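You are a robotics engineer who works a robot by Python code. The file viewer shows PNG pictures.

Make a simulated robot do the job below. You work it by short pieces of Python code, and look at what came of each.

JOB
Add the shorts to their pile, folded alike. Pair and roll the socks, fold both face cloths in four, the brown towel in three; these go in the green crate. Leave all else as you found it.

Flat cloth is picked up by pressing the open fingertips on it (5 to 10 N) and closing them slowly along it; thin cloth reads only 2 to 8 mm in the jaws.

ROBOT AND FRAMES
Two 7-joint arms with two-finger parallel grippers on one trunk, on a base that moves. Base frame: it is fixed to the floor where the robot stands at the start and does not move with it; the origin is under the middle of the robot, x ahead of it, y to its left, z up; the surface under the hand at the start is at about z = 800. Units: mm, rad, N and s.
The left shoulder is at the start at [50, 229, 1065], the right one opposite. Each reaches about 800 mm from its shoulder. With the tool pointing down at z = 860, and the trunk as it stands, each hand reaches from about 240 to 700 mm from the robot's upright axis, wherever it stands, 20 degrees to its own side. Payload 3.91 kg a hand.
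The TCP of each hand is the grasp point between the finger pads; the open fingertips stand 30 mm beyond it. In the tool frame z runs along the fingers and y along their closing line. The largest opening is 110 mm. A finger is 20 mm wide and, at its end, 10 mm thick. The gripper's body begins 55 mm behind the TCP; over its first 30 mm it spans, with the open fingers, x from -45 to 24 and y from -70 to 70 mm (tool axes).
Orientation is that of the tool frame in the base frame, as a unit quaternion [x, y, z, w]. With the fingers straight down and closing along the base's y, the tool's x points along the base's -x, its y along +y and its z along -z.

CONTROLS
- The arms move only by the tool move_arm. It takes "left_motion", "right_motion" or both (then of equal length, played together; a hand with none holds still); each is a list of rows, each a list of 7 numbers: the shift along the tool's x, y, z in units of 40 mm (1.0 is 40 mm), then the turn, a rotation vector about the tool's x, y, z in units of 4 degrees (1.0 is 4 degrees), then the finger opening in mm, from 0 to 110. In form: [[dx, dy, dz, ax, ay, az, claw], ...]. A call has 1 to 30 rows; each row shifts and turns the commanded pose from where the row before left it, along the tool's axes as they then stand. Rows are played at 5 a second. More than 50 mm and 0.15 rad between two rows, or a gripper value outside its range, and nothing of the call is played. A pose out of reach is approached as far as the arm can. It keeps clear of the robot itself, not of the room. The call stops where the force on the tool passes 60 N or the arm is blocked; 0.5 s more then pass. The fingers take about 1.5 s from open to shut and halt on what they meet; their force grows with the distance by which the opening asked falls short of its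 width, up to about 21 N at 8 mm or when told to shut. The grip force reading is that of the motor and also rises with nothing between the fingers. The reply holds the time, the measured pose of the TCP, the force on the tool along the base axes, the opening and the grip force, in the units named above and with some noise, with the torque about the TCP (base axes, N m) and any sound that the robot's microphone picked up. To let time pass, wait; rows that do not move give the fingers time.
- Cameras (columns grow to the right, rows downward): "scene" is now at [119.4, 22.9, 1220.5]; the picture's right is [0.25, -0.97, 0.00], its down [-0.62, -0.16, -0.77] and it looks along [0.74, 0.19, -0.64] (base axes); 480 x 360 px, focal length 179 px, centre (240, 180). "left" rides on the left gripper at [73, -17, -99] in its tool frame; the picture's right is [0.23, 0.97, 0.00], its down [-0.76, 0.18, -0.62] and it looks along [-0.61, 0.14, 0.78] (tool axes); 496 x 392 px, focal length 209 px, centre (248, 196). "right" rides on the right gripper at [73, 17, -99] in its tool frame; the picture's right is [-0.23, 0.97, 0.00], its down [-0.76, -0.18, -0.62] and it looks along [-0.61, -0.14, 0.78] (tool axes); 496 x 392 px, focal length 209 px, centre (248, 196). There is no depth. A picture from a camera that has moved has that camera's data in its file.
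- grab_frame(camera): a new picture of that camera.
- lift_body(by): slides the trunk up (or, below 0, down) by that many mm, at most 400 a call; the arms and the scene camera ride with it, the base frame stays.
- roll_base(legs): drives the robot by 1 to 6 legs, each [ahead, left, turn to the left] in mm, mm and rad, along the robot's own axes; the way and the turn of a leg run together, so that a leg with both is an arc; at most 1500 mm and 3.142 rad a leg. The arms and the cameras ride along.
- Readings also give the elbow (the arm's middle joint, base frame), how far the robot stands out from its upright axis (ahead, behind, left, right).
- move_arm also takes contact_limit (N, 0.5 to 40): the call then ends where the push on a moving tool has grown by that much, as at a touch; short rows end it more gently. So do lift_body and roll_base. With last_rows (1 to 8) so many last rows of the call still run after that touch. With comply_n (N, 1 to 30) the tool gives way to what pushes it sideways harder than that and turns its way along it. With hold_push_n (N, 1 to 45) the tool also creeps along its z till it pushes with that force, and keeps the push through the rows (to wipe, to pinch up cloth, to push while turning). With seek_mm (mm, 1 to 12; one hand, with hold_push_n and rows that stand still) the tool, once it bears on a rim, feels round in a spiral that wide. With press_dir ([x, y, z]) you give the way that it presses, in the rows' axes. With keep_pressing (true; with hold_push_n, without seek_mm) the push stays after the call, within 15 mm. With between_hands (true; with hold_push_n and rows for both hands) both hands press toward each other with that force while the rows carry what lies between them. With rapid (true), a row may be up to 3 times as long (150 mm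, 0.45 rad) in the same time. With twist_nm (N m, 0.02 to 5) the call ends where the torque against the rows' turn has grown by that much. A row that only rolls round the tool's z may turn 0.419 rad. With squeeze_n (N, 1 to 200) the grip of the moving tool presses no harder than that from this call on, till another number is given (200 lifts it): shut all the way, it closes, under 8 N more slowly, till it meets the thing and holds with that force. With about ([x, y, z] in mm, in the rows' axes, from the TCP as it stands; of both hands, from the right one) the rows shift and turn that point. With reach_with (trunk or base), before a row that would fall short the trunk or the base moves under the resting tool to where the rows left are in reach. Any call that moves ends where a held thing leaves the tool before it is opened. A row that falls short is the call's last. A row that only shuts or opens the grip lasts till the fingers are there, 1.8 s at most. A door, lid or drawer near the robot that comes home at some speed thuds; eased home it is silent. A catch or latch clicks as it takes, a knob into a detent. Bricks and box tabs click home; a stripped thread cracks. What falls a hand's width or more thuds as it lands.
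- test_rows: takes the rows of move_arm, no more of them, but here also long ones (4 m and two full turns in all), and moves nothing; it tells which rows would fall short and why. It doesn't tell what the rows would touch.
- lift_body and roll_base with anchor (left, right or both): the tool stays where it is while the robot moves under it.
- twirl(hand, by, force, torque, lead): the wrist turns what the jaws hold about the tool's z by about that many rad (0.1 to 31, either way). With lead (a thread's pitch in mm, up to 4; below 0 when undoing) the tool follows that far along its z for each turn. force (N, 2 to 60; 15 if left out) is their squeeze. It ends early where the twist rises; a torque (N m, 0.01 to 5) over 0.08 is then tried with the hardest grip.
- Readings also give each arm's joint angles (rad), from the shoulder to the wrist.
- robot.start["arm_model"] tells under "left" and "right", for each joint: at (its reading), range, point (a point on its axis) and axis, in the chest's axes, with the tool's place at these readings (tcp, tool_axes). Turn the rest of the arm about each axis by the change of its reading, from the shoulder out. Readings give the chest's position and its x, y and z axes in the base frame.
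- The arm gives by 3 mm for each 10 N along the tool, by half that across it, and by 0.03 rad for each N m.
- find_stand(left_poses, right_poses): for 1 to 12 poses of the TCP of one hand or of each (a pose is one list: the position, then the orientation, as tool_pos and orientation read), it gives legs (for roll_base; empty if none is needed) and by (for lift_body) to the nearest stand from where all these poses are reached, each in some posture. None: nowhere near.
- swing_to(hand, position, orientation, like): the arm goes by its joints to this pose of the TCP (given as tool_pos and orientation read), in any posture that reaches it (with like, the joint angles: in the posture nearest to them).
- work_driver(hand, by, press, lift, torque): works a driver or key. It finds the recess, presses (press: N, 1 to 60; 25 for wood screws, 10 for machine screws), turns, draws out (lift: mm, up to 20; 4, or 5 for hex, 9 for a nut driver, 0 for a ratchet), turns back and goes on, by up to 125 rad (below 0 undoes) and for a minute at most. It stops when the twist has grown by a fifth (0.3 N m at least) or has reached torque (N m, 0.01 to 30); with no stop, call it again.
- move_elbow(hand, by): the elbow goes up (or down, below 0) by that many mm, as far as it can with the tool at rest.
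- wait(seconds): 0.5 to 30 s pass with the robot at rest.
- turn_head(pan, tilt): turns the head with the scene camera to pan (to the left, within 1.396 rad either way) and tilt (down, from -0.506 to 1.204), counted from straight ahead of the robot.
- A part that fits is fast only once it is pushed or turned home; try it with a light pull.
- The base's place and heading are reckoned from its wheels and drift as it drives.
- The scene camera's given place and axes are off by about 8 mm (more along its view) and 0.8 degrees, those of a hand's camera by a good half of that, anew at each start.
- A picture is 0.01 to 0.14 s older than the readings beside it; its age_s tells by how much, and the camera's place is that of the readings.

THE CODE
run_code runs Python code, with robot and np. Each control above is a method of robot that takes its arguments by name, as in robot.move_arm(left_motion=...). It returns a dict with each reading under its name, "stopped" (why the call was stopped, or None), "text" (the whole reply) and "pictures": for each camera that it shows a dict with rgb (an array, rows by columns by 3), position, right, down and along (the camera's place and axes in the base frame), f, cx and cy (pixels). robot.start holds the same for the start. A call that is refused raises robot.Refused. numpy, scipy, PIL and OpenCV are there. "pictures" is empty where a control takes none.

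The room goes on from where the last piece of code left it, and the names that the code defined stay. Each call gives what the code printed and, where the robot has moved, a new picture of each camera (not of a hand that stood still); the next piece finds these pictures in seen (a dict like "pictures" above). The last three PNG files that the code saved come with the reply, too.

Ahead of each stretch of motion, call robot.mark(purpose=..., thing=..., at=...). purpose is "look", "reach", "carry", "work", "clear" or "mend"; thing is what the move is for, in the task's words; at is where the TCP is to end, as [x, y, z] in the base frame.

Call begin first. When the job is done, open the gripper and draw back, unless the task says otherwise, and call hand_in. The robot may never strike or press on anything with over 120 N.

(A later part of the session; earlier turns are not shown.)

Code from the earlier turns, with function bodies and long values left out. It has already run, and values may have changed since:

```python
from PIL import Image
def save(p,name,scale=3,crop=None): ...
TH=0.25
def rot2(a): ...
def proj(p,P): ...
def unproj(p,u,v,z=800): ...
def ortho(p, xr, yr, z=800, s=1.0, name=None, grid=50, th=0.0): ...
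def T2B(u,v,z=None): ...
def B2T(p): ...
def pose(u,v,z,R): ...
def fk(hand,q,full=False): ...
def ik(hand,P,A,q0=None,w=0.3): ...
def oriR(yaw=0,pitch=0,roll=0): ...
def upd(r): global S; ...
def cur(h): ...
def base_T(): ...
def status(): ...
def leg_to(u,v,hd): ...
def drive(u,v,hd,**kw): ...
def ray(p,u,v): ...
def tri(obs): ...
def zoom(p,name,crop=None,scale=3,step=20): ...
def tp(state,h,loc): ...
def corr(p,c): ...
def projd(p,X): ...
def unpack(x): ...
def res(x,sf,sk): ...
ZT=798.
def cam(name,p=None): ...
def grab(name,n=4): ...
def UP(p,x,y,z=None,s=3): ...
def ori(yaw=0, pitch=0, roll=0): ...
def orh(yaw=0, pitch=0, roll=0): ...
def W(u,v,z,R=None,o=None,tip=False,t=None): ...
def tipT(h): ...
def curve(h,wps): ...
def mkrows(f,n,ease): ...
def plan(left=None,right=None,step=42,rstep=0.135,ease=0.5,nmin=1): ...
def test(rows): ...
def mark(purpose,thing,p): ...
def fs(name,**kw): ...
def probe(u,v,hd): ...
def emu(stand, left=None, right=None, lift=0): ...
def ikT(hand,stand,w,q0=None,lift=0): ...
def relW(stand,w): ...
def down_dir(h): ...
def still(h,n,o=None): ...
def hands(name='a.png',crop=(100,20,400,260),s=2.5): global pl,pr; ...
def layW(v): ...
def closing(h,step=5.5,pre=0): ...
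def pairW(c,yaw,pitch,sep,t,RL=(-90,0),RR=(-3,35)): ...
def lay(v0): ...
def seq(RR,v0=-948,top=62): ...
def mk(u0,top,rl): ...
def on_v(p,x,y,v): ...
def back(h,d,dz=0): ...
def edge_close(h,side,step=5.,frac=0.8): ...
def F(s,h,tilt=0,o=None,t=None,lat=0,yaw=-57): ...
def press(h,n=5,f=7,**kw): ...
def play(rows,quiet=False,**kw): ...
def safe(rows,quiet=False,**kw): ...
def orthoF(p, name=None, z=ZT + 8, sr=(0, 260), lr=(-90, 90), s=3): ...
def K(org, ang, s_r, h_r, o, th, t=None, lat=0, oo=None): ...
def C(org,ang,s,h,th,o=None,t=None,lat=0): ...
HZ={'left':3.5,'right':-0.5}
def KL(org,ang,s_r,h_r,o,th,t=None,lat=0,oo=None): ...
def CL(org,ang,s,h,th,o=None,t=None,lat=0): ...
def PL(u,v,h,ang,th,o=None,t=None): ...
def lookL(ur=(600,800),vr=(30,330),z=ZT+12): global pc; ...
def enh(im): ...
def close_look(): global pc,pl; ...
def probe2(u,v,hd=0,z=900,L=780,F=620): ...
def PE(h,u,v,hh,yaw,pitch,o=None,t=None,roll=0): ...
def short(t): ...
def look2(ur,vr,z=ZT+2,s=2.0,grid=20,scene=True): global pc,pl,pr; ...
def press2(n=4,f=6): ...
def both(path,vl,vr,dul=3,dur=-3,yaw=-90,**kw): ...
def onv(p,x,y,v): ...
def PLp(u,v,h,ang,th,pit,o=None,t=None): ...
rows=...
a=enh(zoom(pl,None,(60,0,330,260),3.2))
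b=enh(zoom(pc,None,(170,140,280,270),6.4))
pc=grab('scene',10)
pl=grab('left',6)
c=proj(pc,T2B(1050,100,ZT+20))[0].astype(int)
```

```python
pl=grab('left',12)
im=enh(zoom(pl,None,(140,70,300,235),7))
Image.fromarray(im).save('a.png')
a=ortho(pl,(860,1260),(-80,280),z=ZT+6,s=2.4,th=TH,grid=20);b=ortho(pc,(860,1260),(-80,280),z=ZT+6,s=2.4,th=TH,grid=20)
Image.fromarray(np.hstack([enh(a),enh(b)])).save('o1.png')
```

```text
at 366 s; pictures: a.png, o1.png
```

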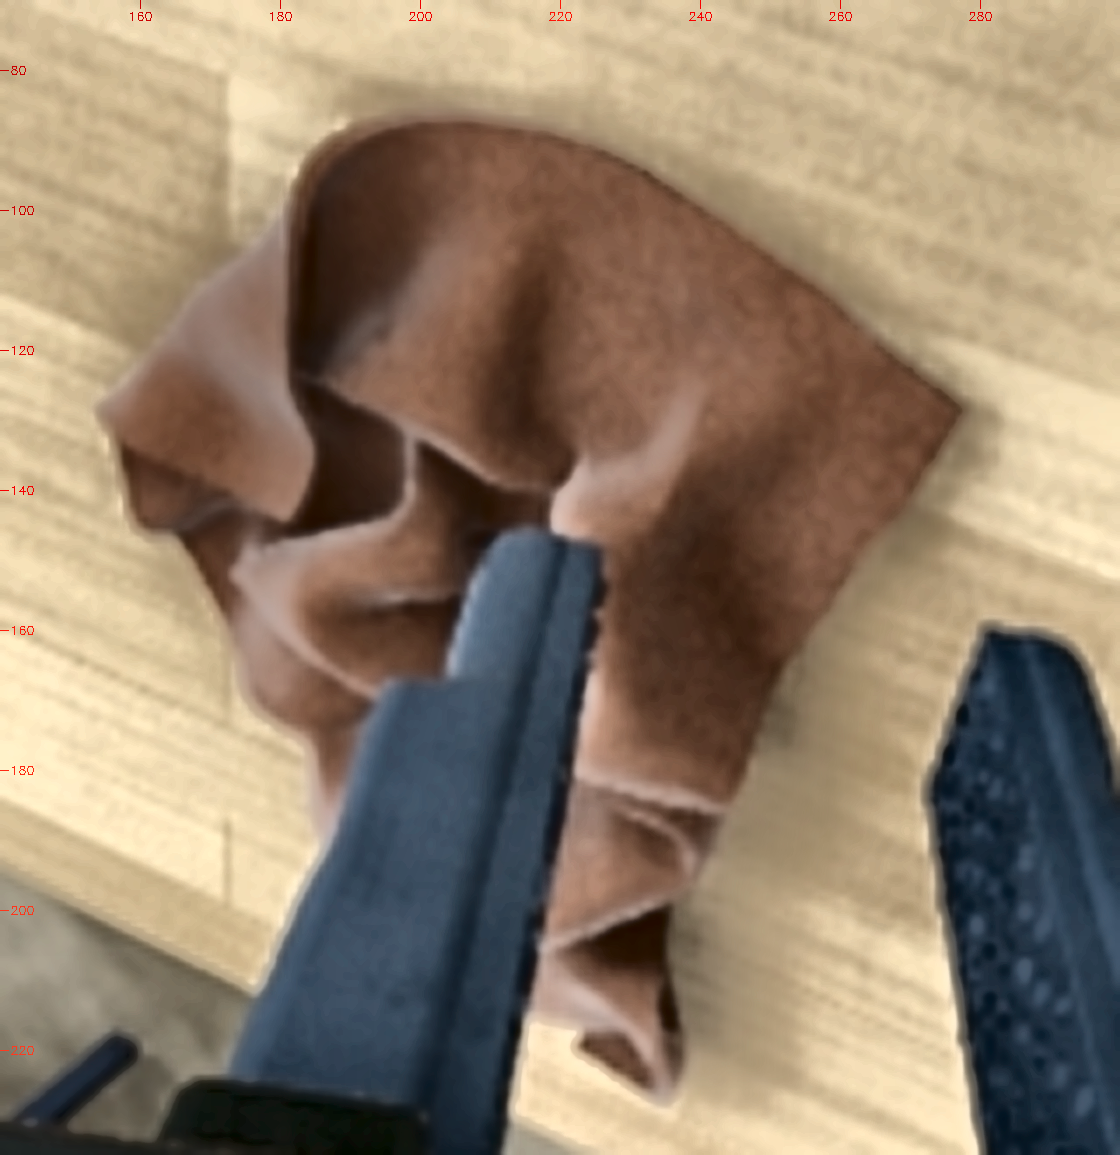

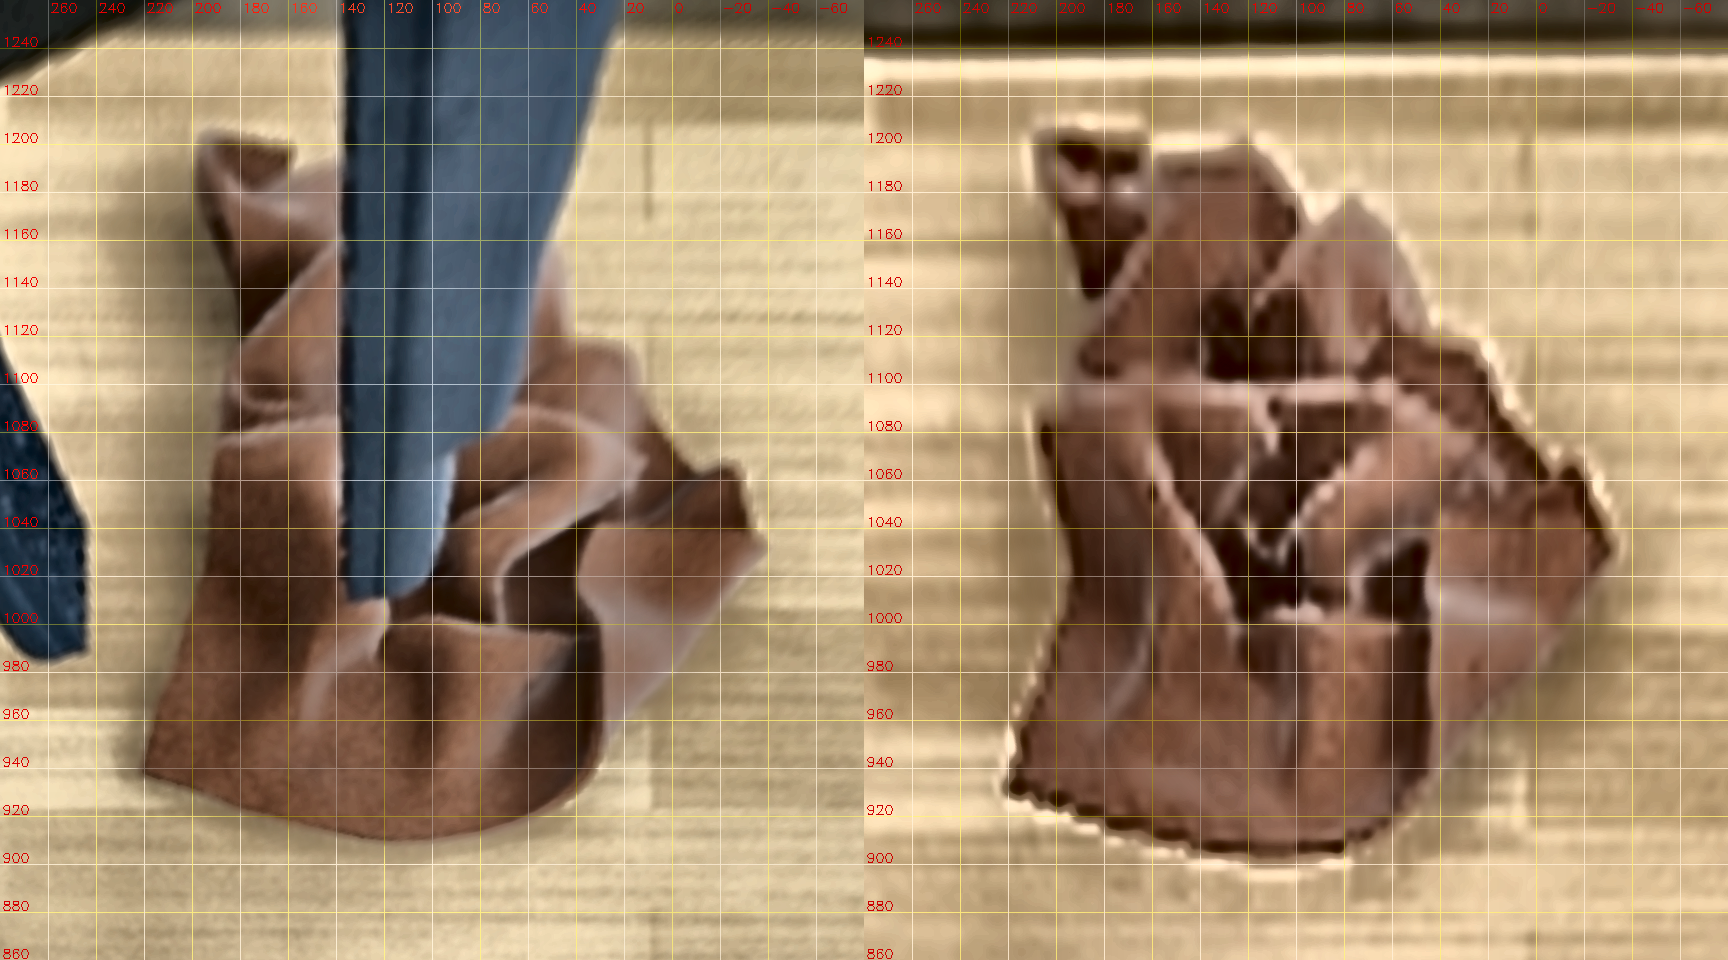

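```python
print(c)
x0,y0=c[0]-55,c[1]-42
for nm,(xl,yl),(xs,ys) in [('A',(962,410),(300,775)),('B',(290,521),(826,541)),('ridge',(313,450),(820,600)),('C',(98,412),(1036,570)),('D',(142,527),(968,507)),('near',(430,118),(640,838)),('bend',(300,170),(830,765))]:
    print(nm,tri([(pl,140+xl/7,70+yl/7),(pc,x0+xs/12,y0+ys/12)]))
```

```text
[241 178]
A (array([855.06805059, 446.99215258, 796.71973149]), [array([ 1.4, -0.5]), array([ 0.5, -0.4])])
B (array([988.82243355, 296.92283638, 818.1589256 ]), [array([ 0.4, -0.3]), array([ 0.1, -0.2])])
ridge (array([967.54392898, 293.98522528, 810.47925786]), [array([ 0.8, -0.5]), array([ 0.2, -0.4])])
C (array([1004.01156723,  221.96876546,  808.54440062]), [array([ 0.5, -0.4]), array([ 0.1, -0.3])])
D (array([1024.63853052,  250.10946637,  815.8229133 ]), [array([ 0.8, -0.6]), array([ 0.2, -0.4])])
near (array([843.9146814 , 319.38451055, 833.33319336]), [array([ 8.3, -5.4]), array([ 2.4, -3.4])])
bend (array([891.57704347, 274.08358361, 815.65196097]), [array([ 2.5, -1.6]), array([ 0.7, -1.1])])
at 366 s; pictures: none, as the robot has not moved
```

```python
def PH(h,u,v,hh,yaw,pit=0,roll=0,o=None,t=None): return W(u,v,ZT+hh+HZ[h],orh(yaw,pit,roll),o=o,tip=True,t=t)
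mark('reach','brown towel: two corners',(922,190,ZT+85))
rows=plan(left=[PE('left',905,215,140,-60,2,o=34,t=0.55),PE('left',920,190,55,-107,4,o=34,t=1)],
          right=[PE('right',880,-50,190,-40,22,o=40,t=0.55),PE('right',985,30,85,0,40,o=44,t=1)],step=36,rstep=0.14)
print(len(rows['left']))
r=safe(rows)
pl0,pc0=pl,pc
pl=grab('left',6); pr=grab('right',8); pc=grab('scene',6)
Image.fromarray(enh(zoom(pr,None,(110,0,420,240),4.6))).save('a.png')
Image.fromarray(enh(zoom(pl,None,(130,20,440,260),4))).save('b.png')
```

```text
19
t 370.2 stopped None base [336.7  95.   -0.5] chest z 1188.6
  left [918.5 189.1 885.6] yaw,pitch,roll [-1.07e+02  4.30e+00 -1.00e-01] open 34.5 grip 0.1 F [ 0.5  0.6 -0.1] q [ 1.38  0.27 -1.61  1.04  1.4  -1.34 -1.06]
  right [964.7  29.3 904.3] yaw,pitch,roll [ 0.1 39.9  0.2] open 43.1 grip 0.1 F [ 0.1 -0.   0.3] q [ 1.66  0.19 -2.2   1.32 -2.15  0.8  -1.58]
at 370 s; pictures: scene, right, left, a.png, b.png
```

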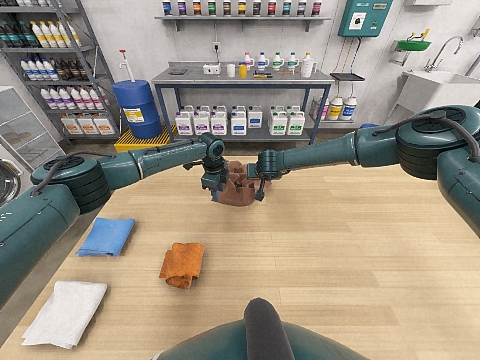

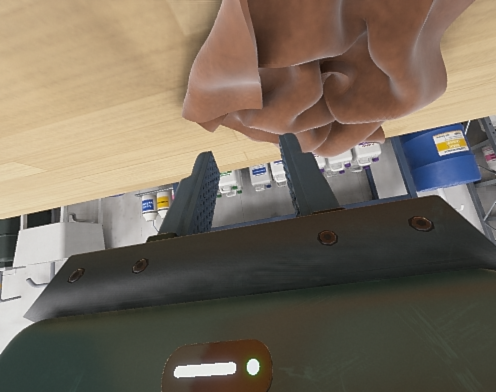

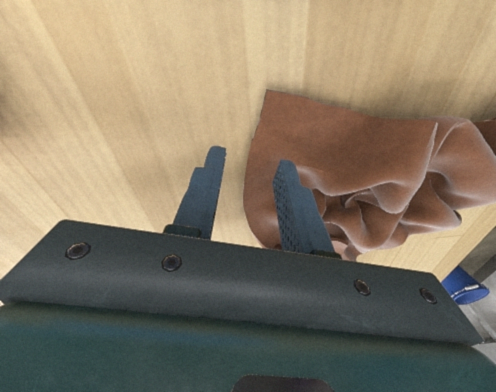

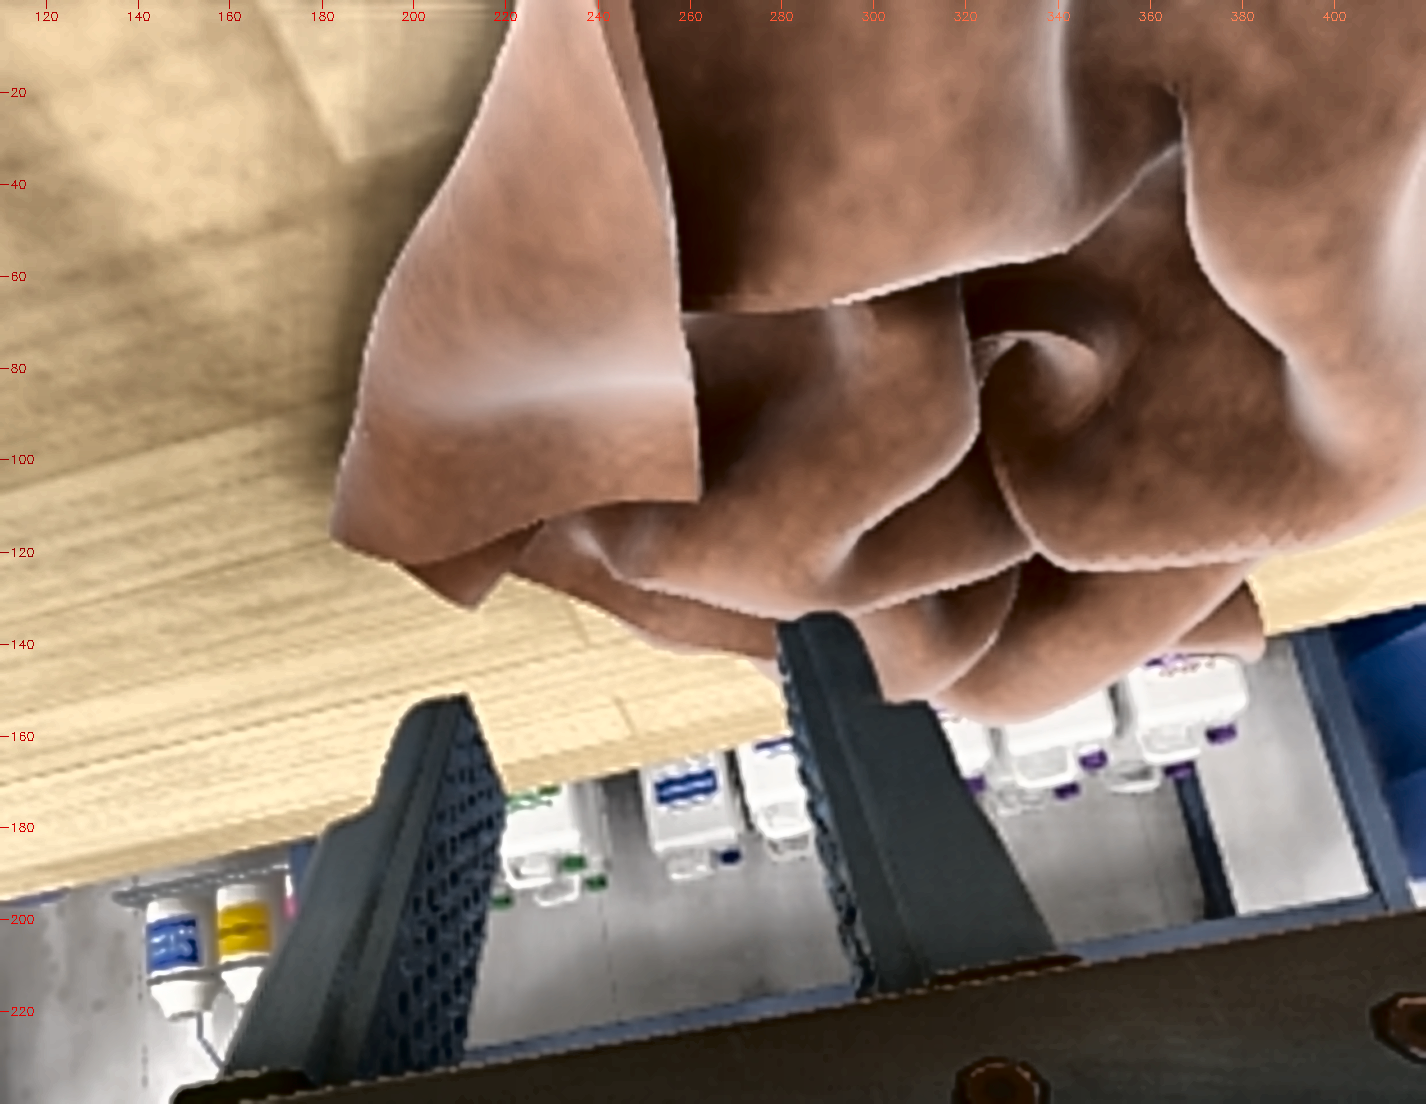

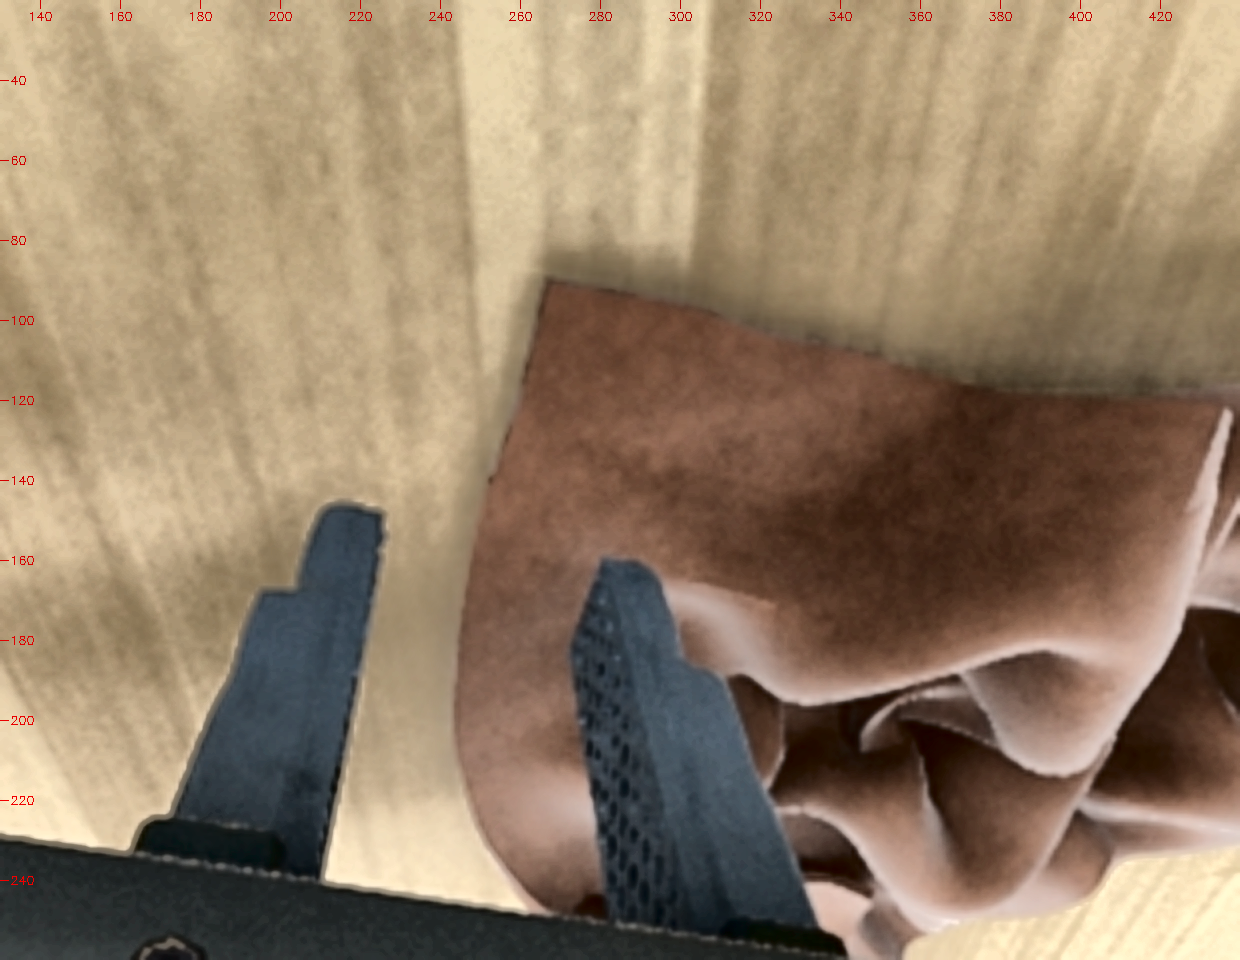

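```python
def T3(obs):
    X,e=tri(obs); return (B2T(X)-[0,0,ZT]).round(1),[tuple(x) for x in e]
L_=lambda x,y:(pl0,140+x/7,70+y/7); S_=lambda x,y:(pc0,x0+x/12,y0+y/12); R_=lambda x,y:(pr,110+x/4.6,y/4.6)
print('B',T3([L_(290,521),R_(699,499)]),T3([L_(290,521),R_(699,499),S_(826,541)]))
print('C',T3([L_(98,412),R_(331,538)]))
print('D',T3([L_(142,527),R_(470,609)]))
print('ridge end',T3([L_(313,450),R_(692,383)]))
print('pleat',T3([L_(552,492),R_(1182,140)]), T3([L_(410,440),R_(960,275)]), T3([L_(410,510),R_(977,420)]))
# edge curve: match right-camera points to the left-camera polyline
poly=np.array([(290,521),(305,490),(313,450),(303,420),(292,380),(288,330),(288,260),(290,200),(305,160),(340,130),(400,118),(470,120)],float)
ts=np.linspace(0,len(poly)-1,300); PP=np.c_[np.interp(ts,range(len(poly)),poly[:,0]),np.interp(ts,range(len(poly)),poly[:,1])]
for q in [(697,450),(692,383),(682,312),(676,250),(668,190),(652,100),(632,5)]:
    best=min((np.abs(np.array(tri([L_(*p),R_(*q)])[1])).sum(),tuple(p)) for p in PP)
    print(q,np.round(best[1]),T3([L_(*best[1]),R_(*q)]))
for xy in [(267,90),(260,120),(253,140),(247,165)]: print(UP(pl,*xy,z=ZT+7,s=1))
```

```text
B (array([1030.4,   44.6,   22.6]), [(np.float64(0.3), np.float64(-0.1)), (np.float64(-0.3), np.float64(0.7))]) (array([1030.3,   44.2,   21.9]), [(np.float64(0.3), np.float64(-0.4)), (np.float64(-0.9), np.float64(0.0)), (np.float64(-0.1), np.float64(-0.3))])
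C (array([1028.4,  -33.6,   11.4]), [(np.float64(0.2), np.float64(-0.0)), (np.float64(-0.2), np.float64(0.4))])
D (array([1056.5,  -12.8,   18.8]), [(np.float64(-0.1), np.float64(0.0)), (np.float64(0.1), np.float64(-0.1))])
ridge end (array([1009.5,   46.6,   14.1]), [(np.float64(0.8), np.float64(-0.5)), (np.float64(-0.8), np.float64(2.4))])
pleat (array([990.7, 123.8,  13.6]), [(np.float64(1.7), np.float64(-1.7)), (np.float64(-3.5), np.float64(8.2))]) (array([986.2,  87.3,  28.2]), [(np.float64(1.5), np.float64(-1.2)), (np.float64(-2.1), np.float64(5.7))]) (array([1003.7,   92.1,   37.5]), [(np.float64(0.1), np.float64(-0.1)), (np.float64(-0.2), np.float64(0.4))])
(697, 450) [306. 483.] (array([1019.2,   46.3,   18.9]), [(np.float64(-0.0), np.float64(-0.0)), (np.float64(0.0), np.float64(0.0))])
(692, 383) [297. 397.] (array([991.4,  47.2,  26.1]), [(np.float64(-0.0), np.float64(0.0)), (np.float64(0.0), np.float64(-0.0))])
(682, 312) [288. 325.] (array([970.4,  47.2,  31.1]), [(np.float64(-0.0), np.float64(0.0)), (np.float64(0.1), np.float64(-0.1))])
(676, 250) [288. 283.] (array([959.4,  47.6,  31.9]), [(np.float64(0.0), np.float64(-0.0)), (np.float64(-0.0), np.float64(0.2))])
(668, 190) [288. 247.] (array([950.1,  47.7,  32.4]), [(np.float64(0.0), np.float64(-0.0)), (np.float64(-0.0), np.float64(0.2))])
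(652, 100) [290. 201.] (array([939.1,  47.5,  32.1]), [(np.float64(0.0), np.float64(-0.0)), (np.float64(0.0), np.float64(-0.0))])
(632, 5) [301. 171.] (array([932.7,  47.2,  27.5]), [(np.float64(0.0), np.float64(-0.0)), (np.float64(0.0), np.float64(0.1))])
[939.7 225.1 805. ]
[933.4 203.2 805. ]
[926.6 186.7 805. ]
[919.4 162.9 805. ]
at 370 s; pictures: none, as the robot has not moved
```

```python
rows=plan(left=[PE('left',937,192,28,-107,4,o=34,t=0.55),PE('left',940,191,6,-107,4,o=34,t=1)],
          right=[PE('right',1010,20,52,0,34,o=32,t=0.5),PE('right',1016,18,20,0,33,o=32,t=1)],step=16)
print(short(robot.test_rows(**{h+'_motion':r for h,r in rows.items()})['text']))
r=safe(rows,quiet=True)
mark('work','brown towel: pinch two corners',(1000,18,ZT+38))
press('right',n=5,f=5,press_dir=down_dir('right'))
hands(crop=(130,40,370,230),s=3.6)
status()
```

```text
every row is in reach
pressed right [1016.6   18.1  807.4] [-0.3, 0.0, 3.6]
t 374.4 stopped None base [ 3.367e+02  9.500e+01 -3.000e-01] chest z 1188.6
  left [937.5 191.4 838.5] yaw,pitch,roll [-1.07e+02  3.90e+00 -1.00e-01] open 34.5 grip 0.0 F [0.  0.2 0. ] q [ 1.3   0.16 -1.61  0.78  1.39 -1.27 -1.2 ]
  right [1000.2   18.1  832.5] yaw,pitch,roll [-0.1 33.1 -0.1] open 32.1 grip 0.1 F [-0.3  0.1  3.6] q [ 1.44  0.08 -2.17  0.86 -1.87  0.68 -1.99]
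at 374 s; pictures: scene, right, left, a.png
```

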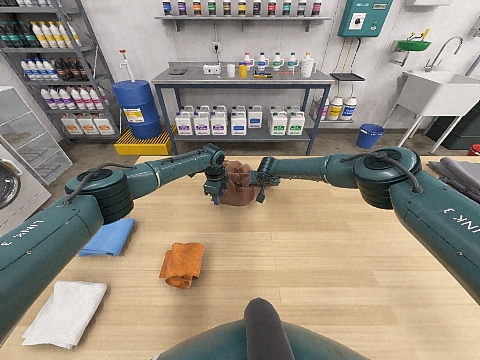

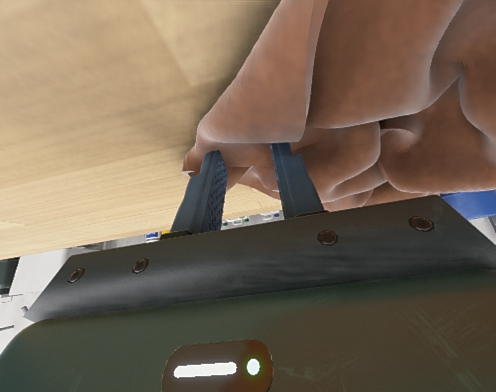

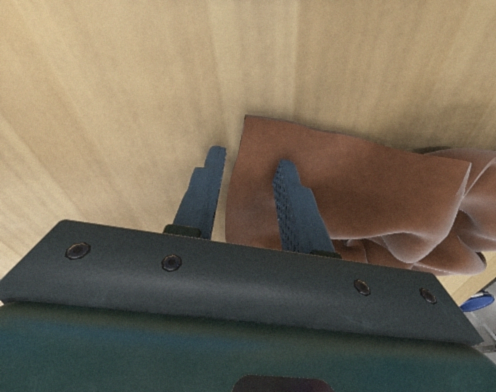

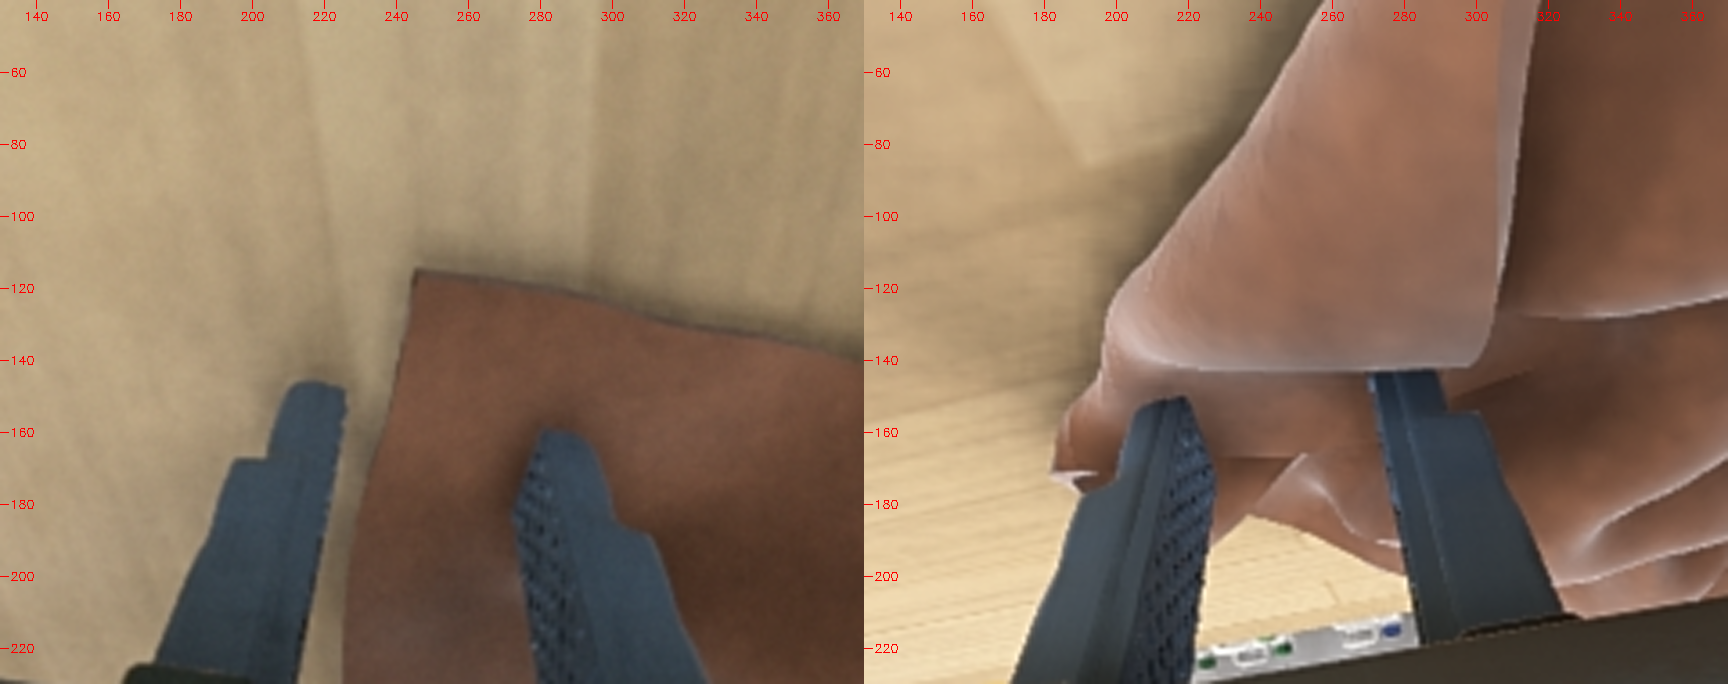

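```python
r=play({'right':closing('right',5)},quiet=True,hold_push_n=5,press_dir=down_dir('right'))
press('left',n=4,f=6)
r=play({'left':edge_close('left',+1,5,0.9)},hold_push_n=6)
print(tipT('left'),tipT('right'))
hands(crop=(130,40,370,230),s=3.6)
```

```text
pressed left [940.1 191.1 802.7] [-1.1, 1.2, 5.4]
t 389.3 stopped None base [336.7  95.   -0.5] chest z 1188.7
  left [946.8 188.9 833.7] yaw,pitch,roll [-107.     3.9   -0.3] open 6.2 grip 3.2 F [1.8 0.6 5.3] q [ 1.28  0.1  -1.59  0.66  1.39 -1.26 -1.27]
  right [1000.5   18.   832. ] yaw,pitch,roll [-0.2 33.3 -0.2] open 6.6 grip 3.5 F [-0.5 -0.6  5.1] q [ 1.44  0.08 -2.17  0.86 -1.87  0.68 -1.99]
[948.79878078 188.7667138  803.76870179] [1016.91665953   17.96002151  806.91300248]
at 389 s; pictures: scene, right, left, a.png
```

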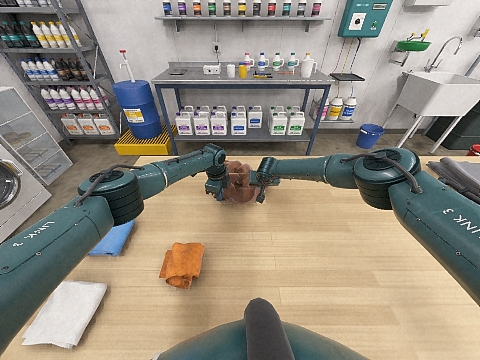

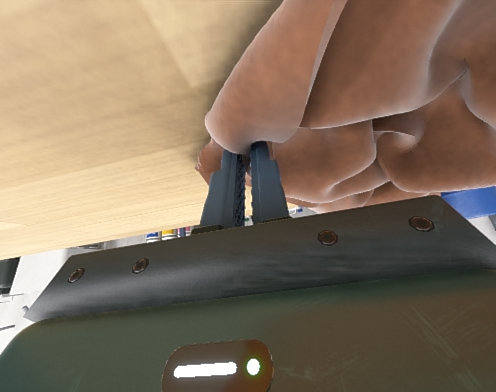

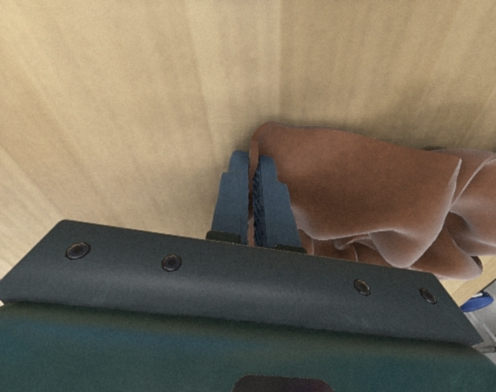

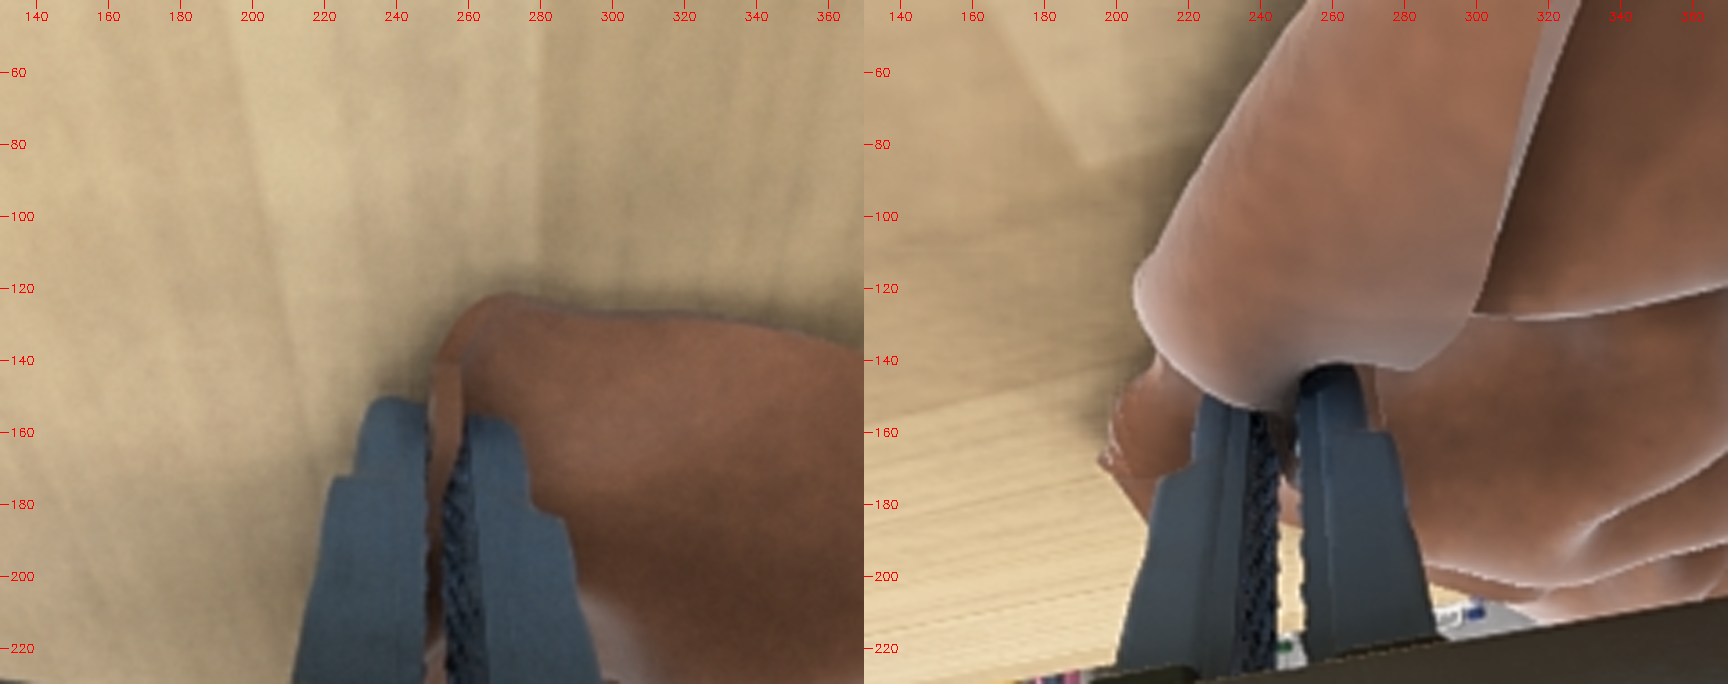

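```python
mark('work','brown towel: spread it',(915,170,ZT+140))
rows=plan(left=[PE('left',943,189,30,-105,5,o=0,t=0.3),PE('left',915,180,110,-96,12,o=0,t=1)],
          right=[PH('right',1010,14,36,-4,32,o=0,t=0.3),PH('right',950,-20,120,-45,14,10,o=0,t=1)],step=18)
for h in rows: rows[h]=still(h,2,0.)+rows[h]
print(len(rows['left']))
r=safe(rows)
pl=grab('left',3); pr=grab('right',3); pc=grab('scene',6)
Image.fromarray(np.hstack([zoom(pl,None,(100,0,400,260),2.8),zoom(pr,None,(100,0,400,260),2.8)])).save('a.png')
Image.fromarray(enh(zoom(pc,None,(180,110,320,230),8))).save('b.png')
```

```text
13
t 392.3 stopped None base [ 3.367e+02  9.500e+01 -3.000e-01] chest z 1187.9
  left [909.4 179.4 937.4] yaw,pitch,roll [-96.2  12.    0.6] open 3.3 grip 21.2 F [ 0.6  0.7 -0.2] q [ 1.44  0.35 -1.58  1.29  1.29 -1.38 -0.7 ]
  right [941.7 -19.2 944.1] yaw,pitch,roll [-43.3  16.6  -2.6] open 5.9 grip 2.3 F [0.2 0.6 0. ] q [ 1.7   0.3  -2.    1.22 -1.58  1.1  -1.43]
at 393 s; pictures: scene, right, left, a.png, b.png
```

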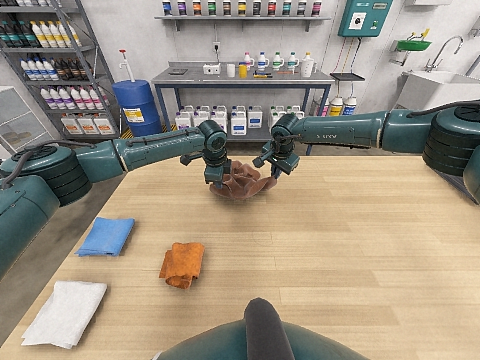

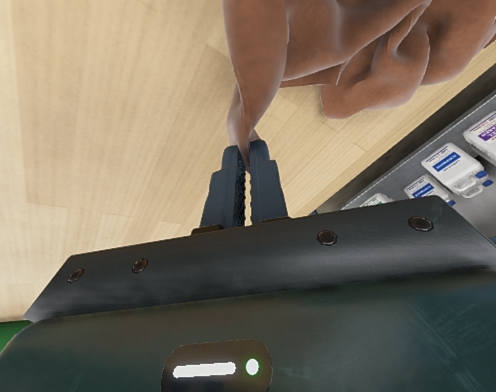

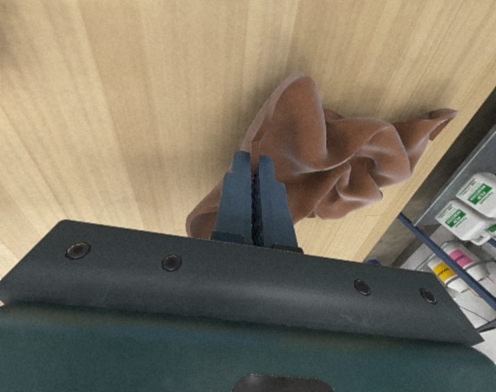

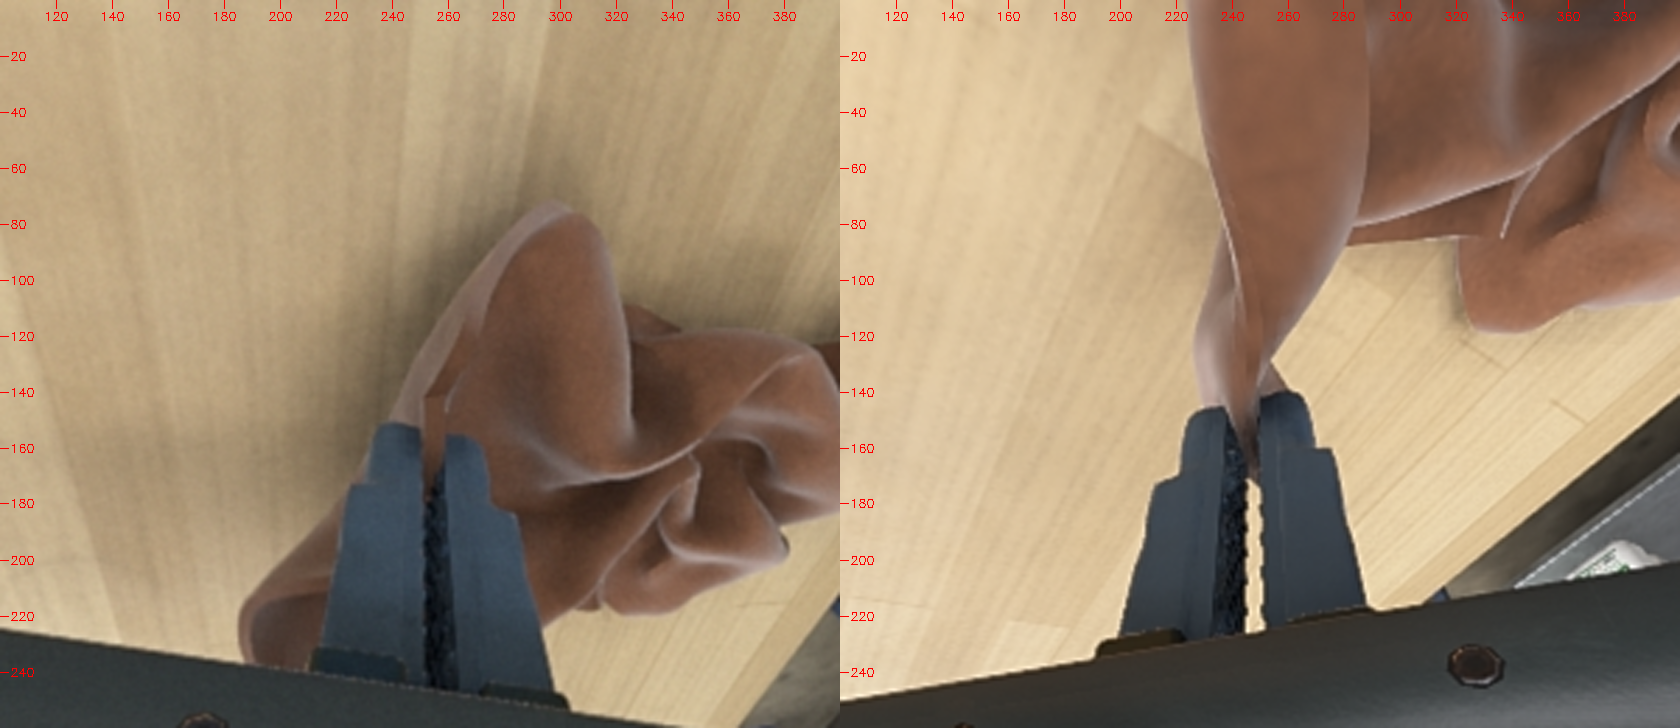

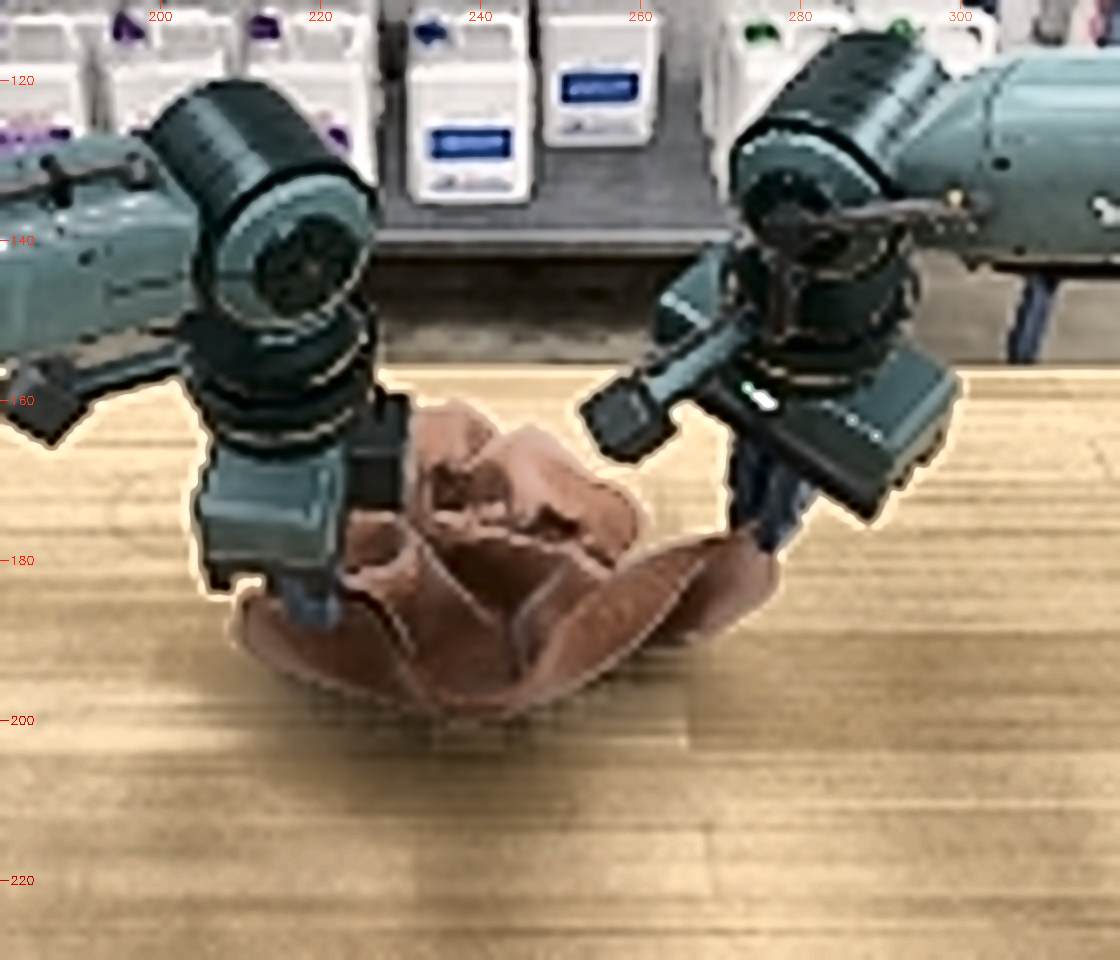

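```python
mark('work','brown towel: spread it',(900,140,ZT+400))
rows=plan(left=[PE('left',910,160,200,-92,24,o=0,t=0.38),PE('left',915,140,380,-90,45,o=0,t=1)],
          right=[PE('right',925,-62,203,-72,26,o=0,t=0.38),PE('right',912,-92,380,-90,45,o=0,t=1)],step=22,rstep=0.1)
for h in rows: rows[h]=still(h,1,0.)+rows[h]
print(len(rows['left']))
r=safe(rows,squeeze_n=20)
pl=grab('left',3); pr=grab('right',3); pc=grab('scene',6)
Image.fromarray(np.hstack([zoom(pl,None,(100,0,400,260),2.8),zoom(pr,None,(100,0,400,260),2.8)])).save('a.png')
Image.fromarray(enh(zoom(pc,None,(170,20,370,230),5))).save('b.png')
```

```text
18
t 396.7 stopped None base [ 3.367e+02  9.500e+01 -3.000e-01] chest z 1188.3
  left [ 892.5  140.7 1202.4] yaw,pitch,roll [-89.9  45.3  -0.1] open 2.9 grip 21.6 F [ 0.4  1.6 -0.4] q [ 1.84  0.38 -1.44  1.66  1.09 -1.55 -0.31]
  right [ 890.2  -91.4 1198.5] yaw,pitch,roll [-89.9  45.2  -0.3] open 4.0 grip 21.0 F [ 0.6  0.5 -0.3] q [ 2.19  0.76 -1.89  1.84 -1.82  1.19 -0.43]
at 397 s; pictures: scene, right, left, a.png, b.png
```

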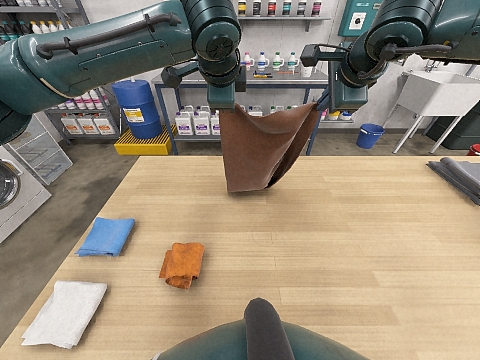

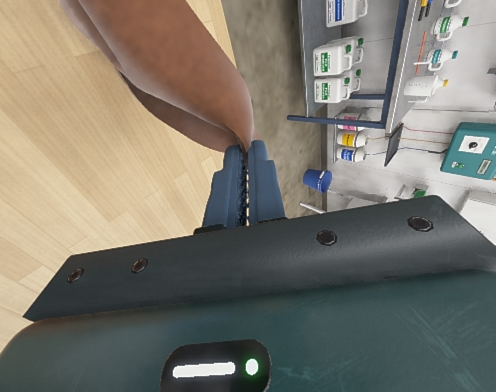

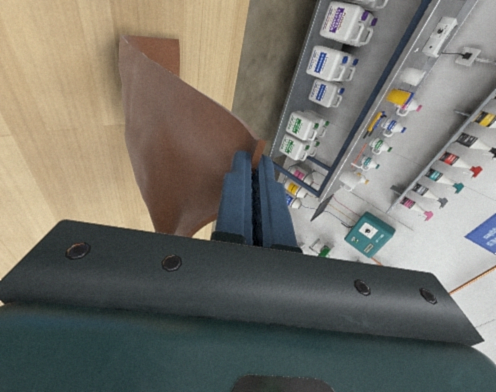

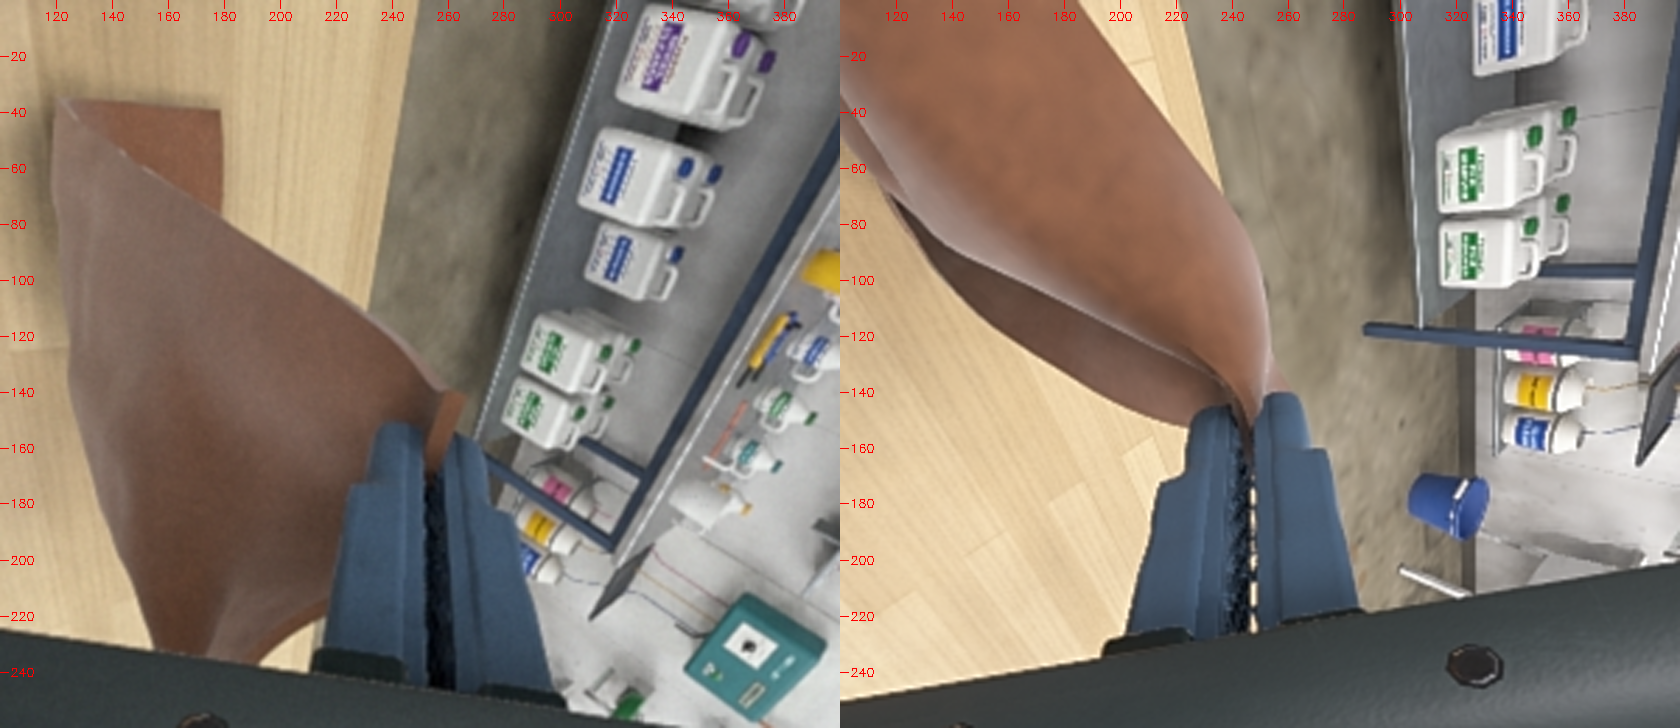

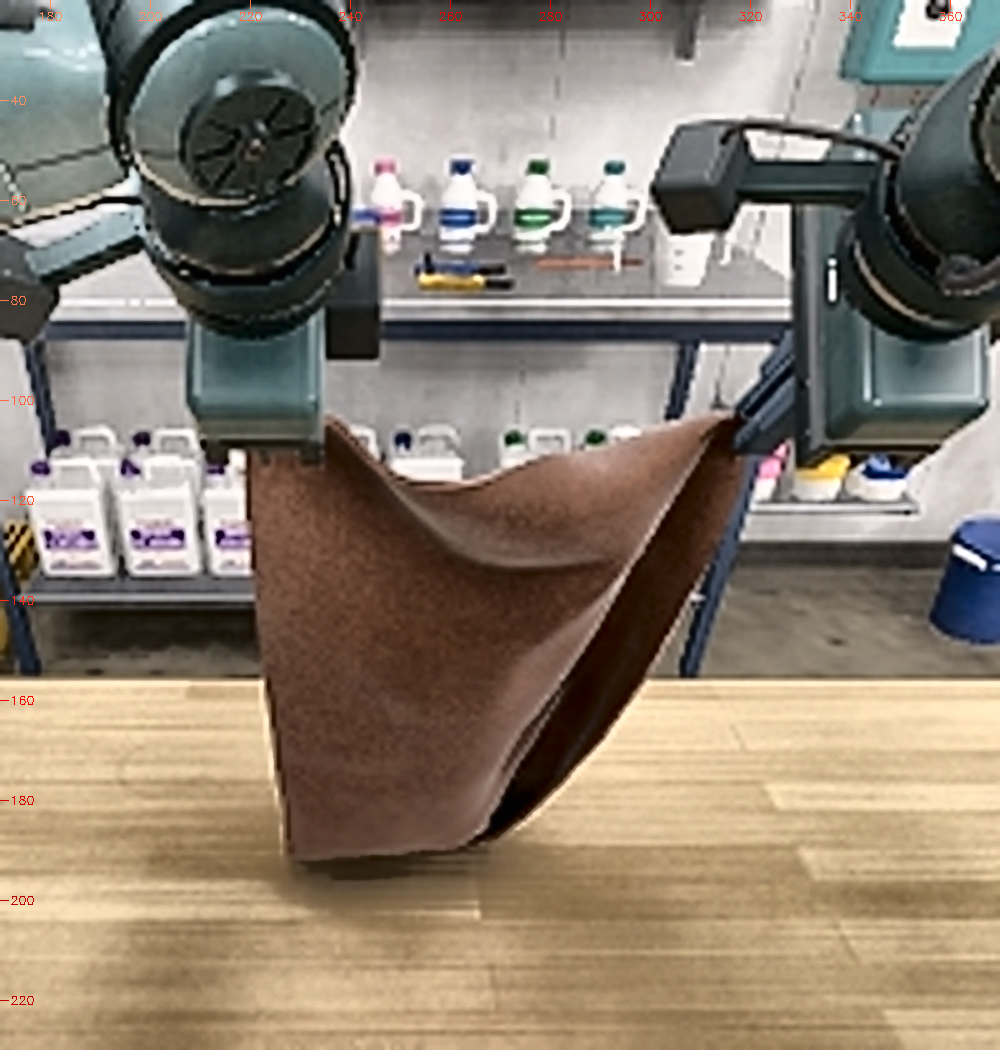

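```python
rows=plan(left=[PE('left',915,150,515,-90,55,o=0)],right=[PE('right',912,-108,515,-90,55,o=0)],step=20,rstep=0.1)
print(len(rows['left']))
r=safe(rows)
pl=grab('left',3); pr=grab('right',3); pc=grab('scene',6)
Image.fromarray(np.hstack([zoom(pl,None,(40,0,340,260),2.8),zoom(pr,None,(40,0,340,260),2.8)])).save('a.png')
Image.fromarray(enh(zoom(pc,None,(170,10,370,220),5))).save('b.png')
```

```text
9
t 399.6 stopped None base [ 3.367e+02  9.500e+01 -3.000e-01] chest z 1187.7
  left [ 891.4  150.3 1333.5] yaw,pitch,roll [-90.   54.7  -0.4] open 2.9 grip 20.8 F [ 0.3  1.6 -0.3] q [ 2.04  0.36 -1.35  1.53  1.12 -1.58 -0.45]
  right [ 886.9 -108.2 1329.4] yaw,pitch,roll [-90.   54.8   0.3] open 4.0 grip 20.7 F [ 0.4  0.3 -0.6] q [ 2.35  0.77 -1.78  1.71 -1.74  1.25 -0.59]
at 400 s; pictures: scene, right, left, a.png, b.png
```

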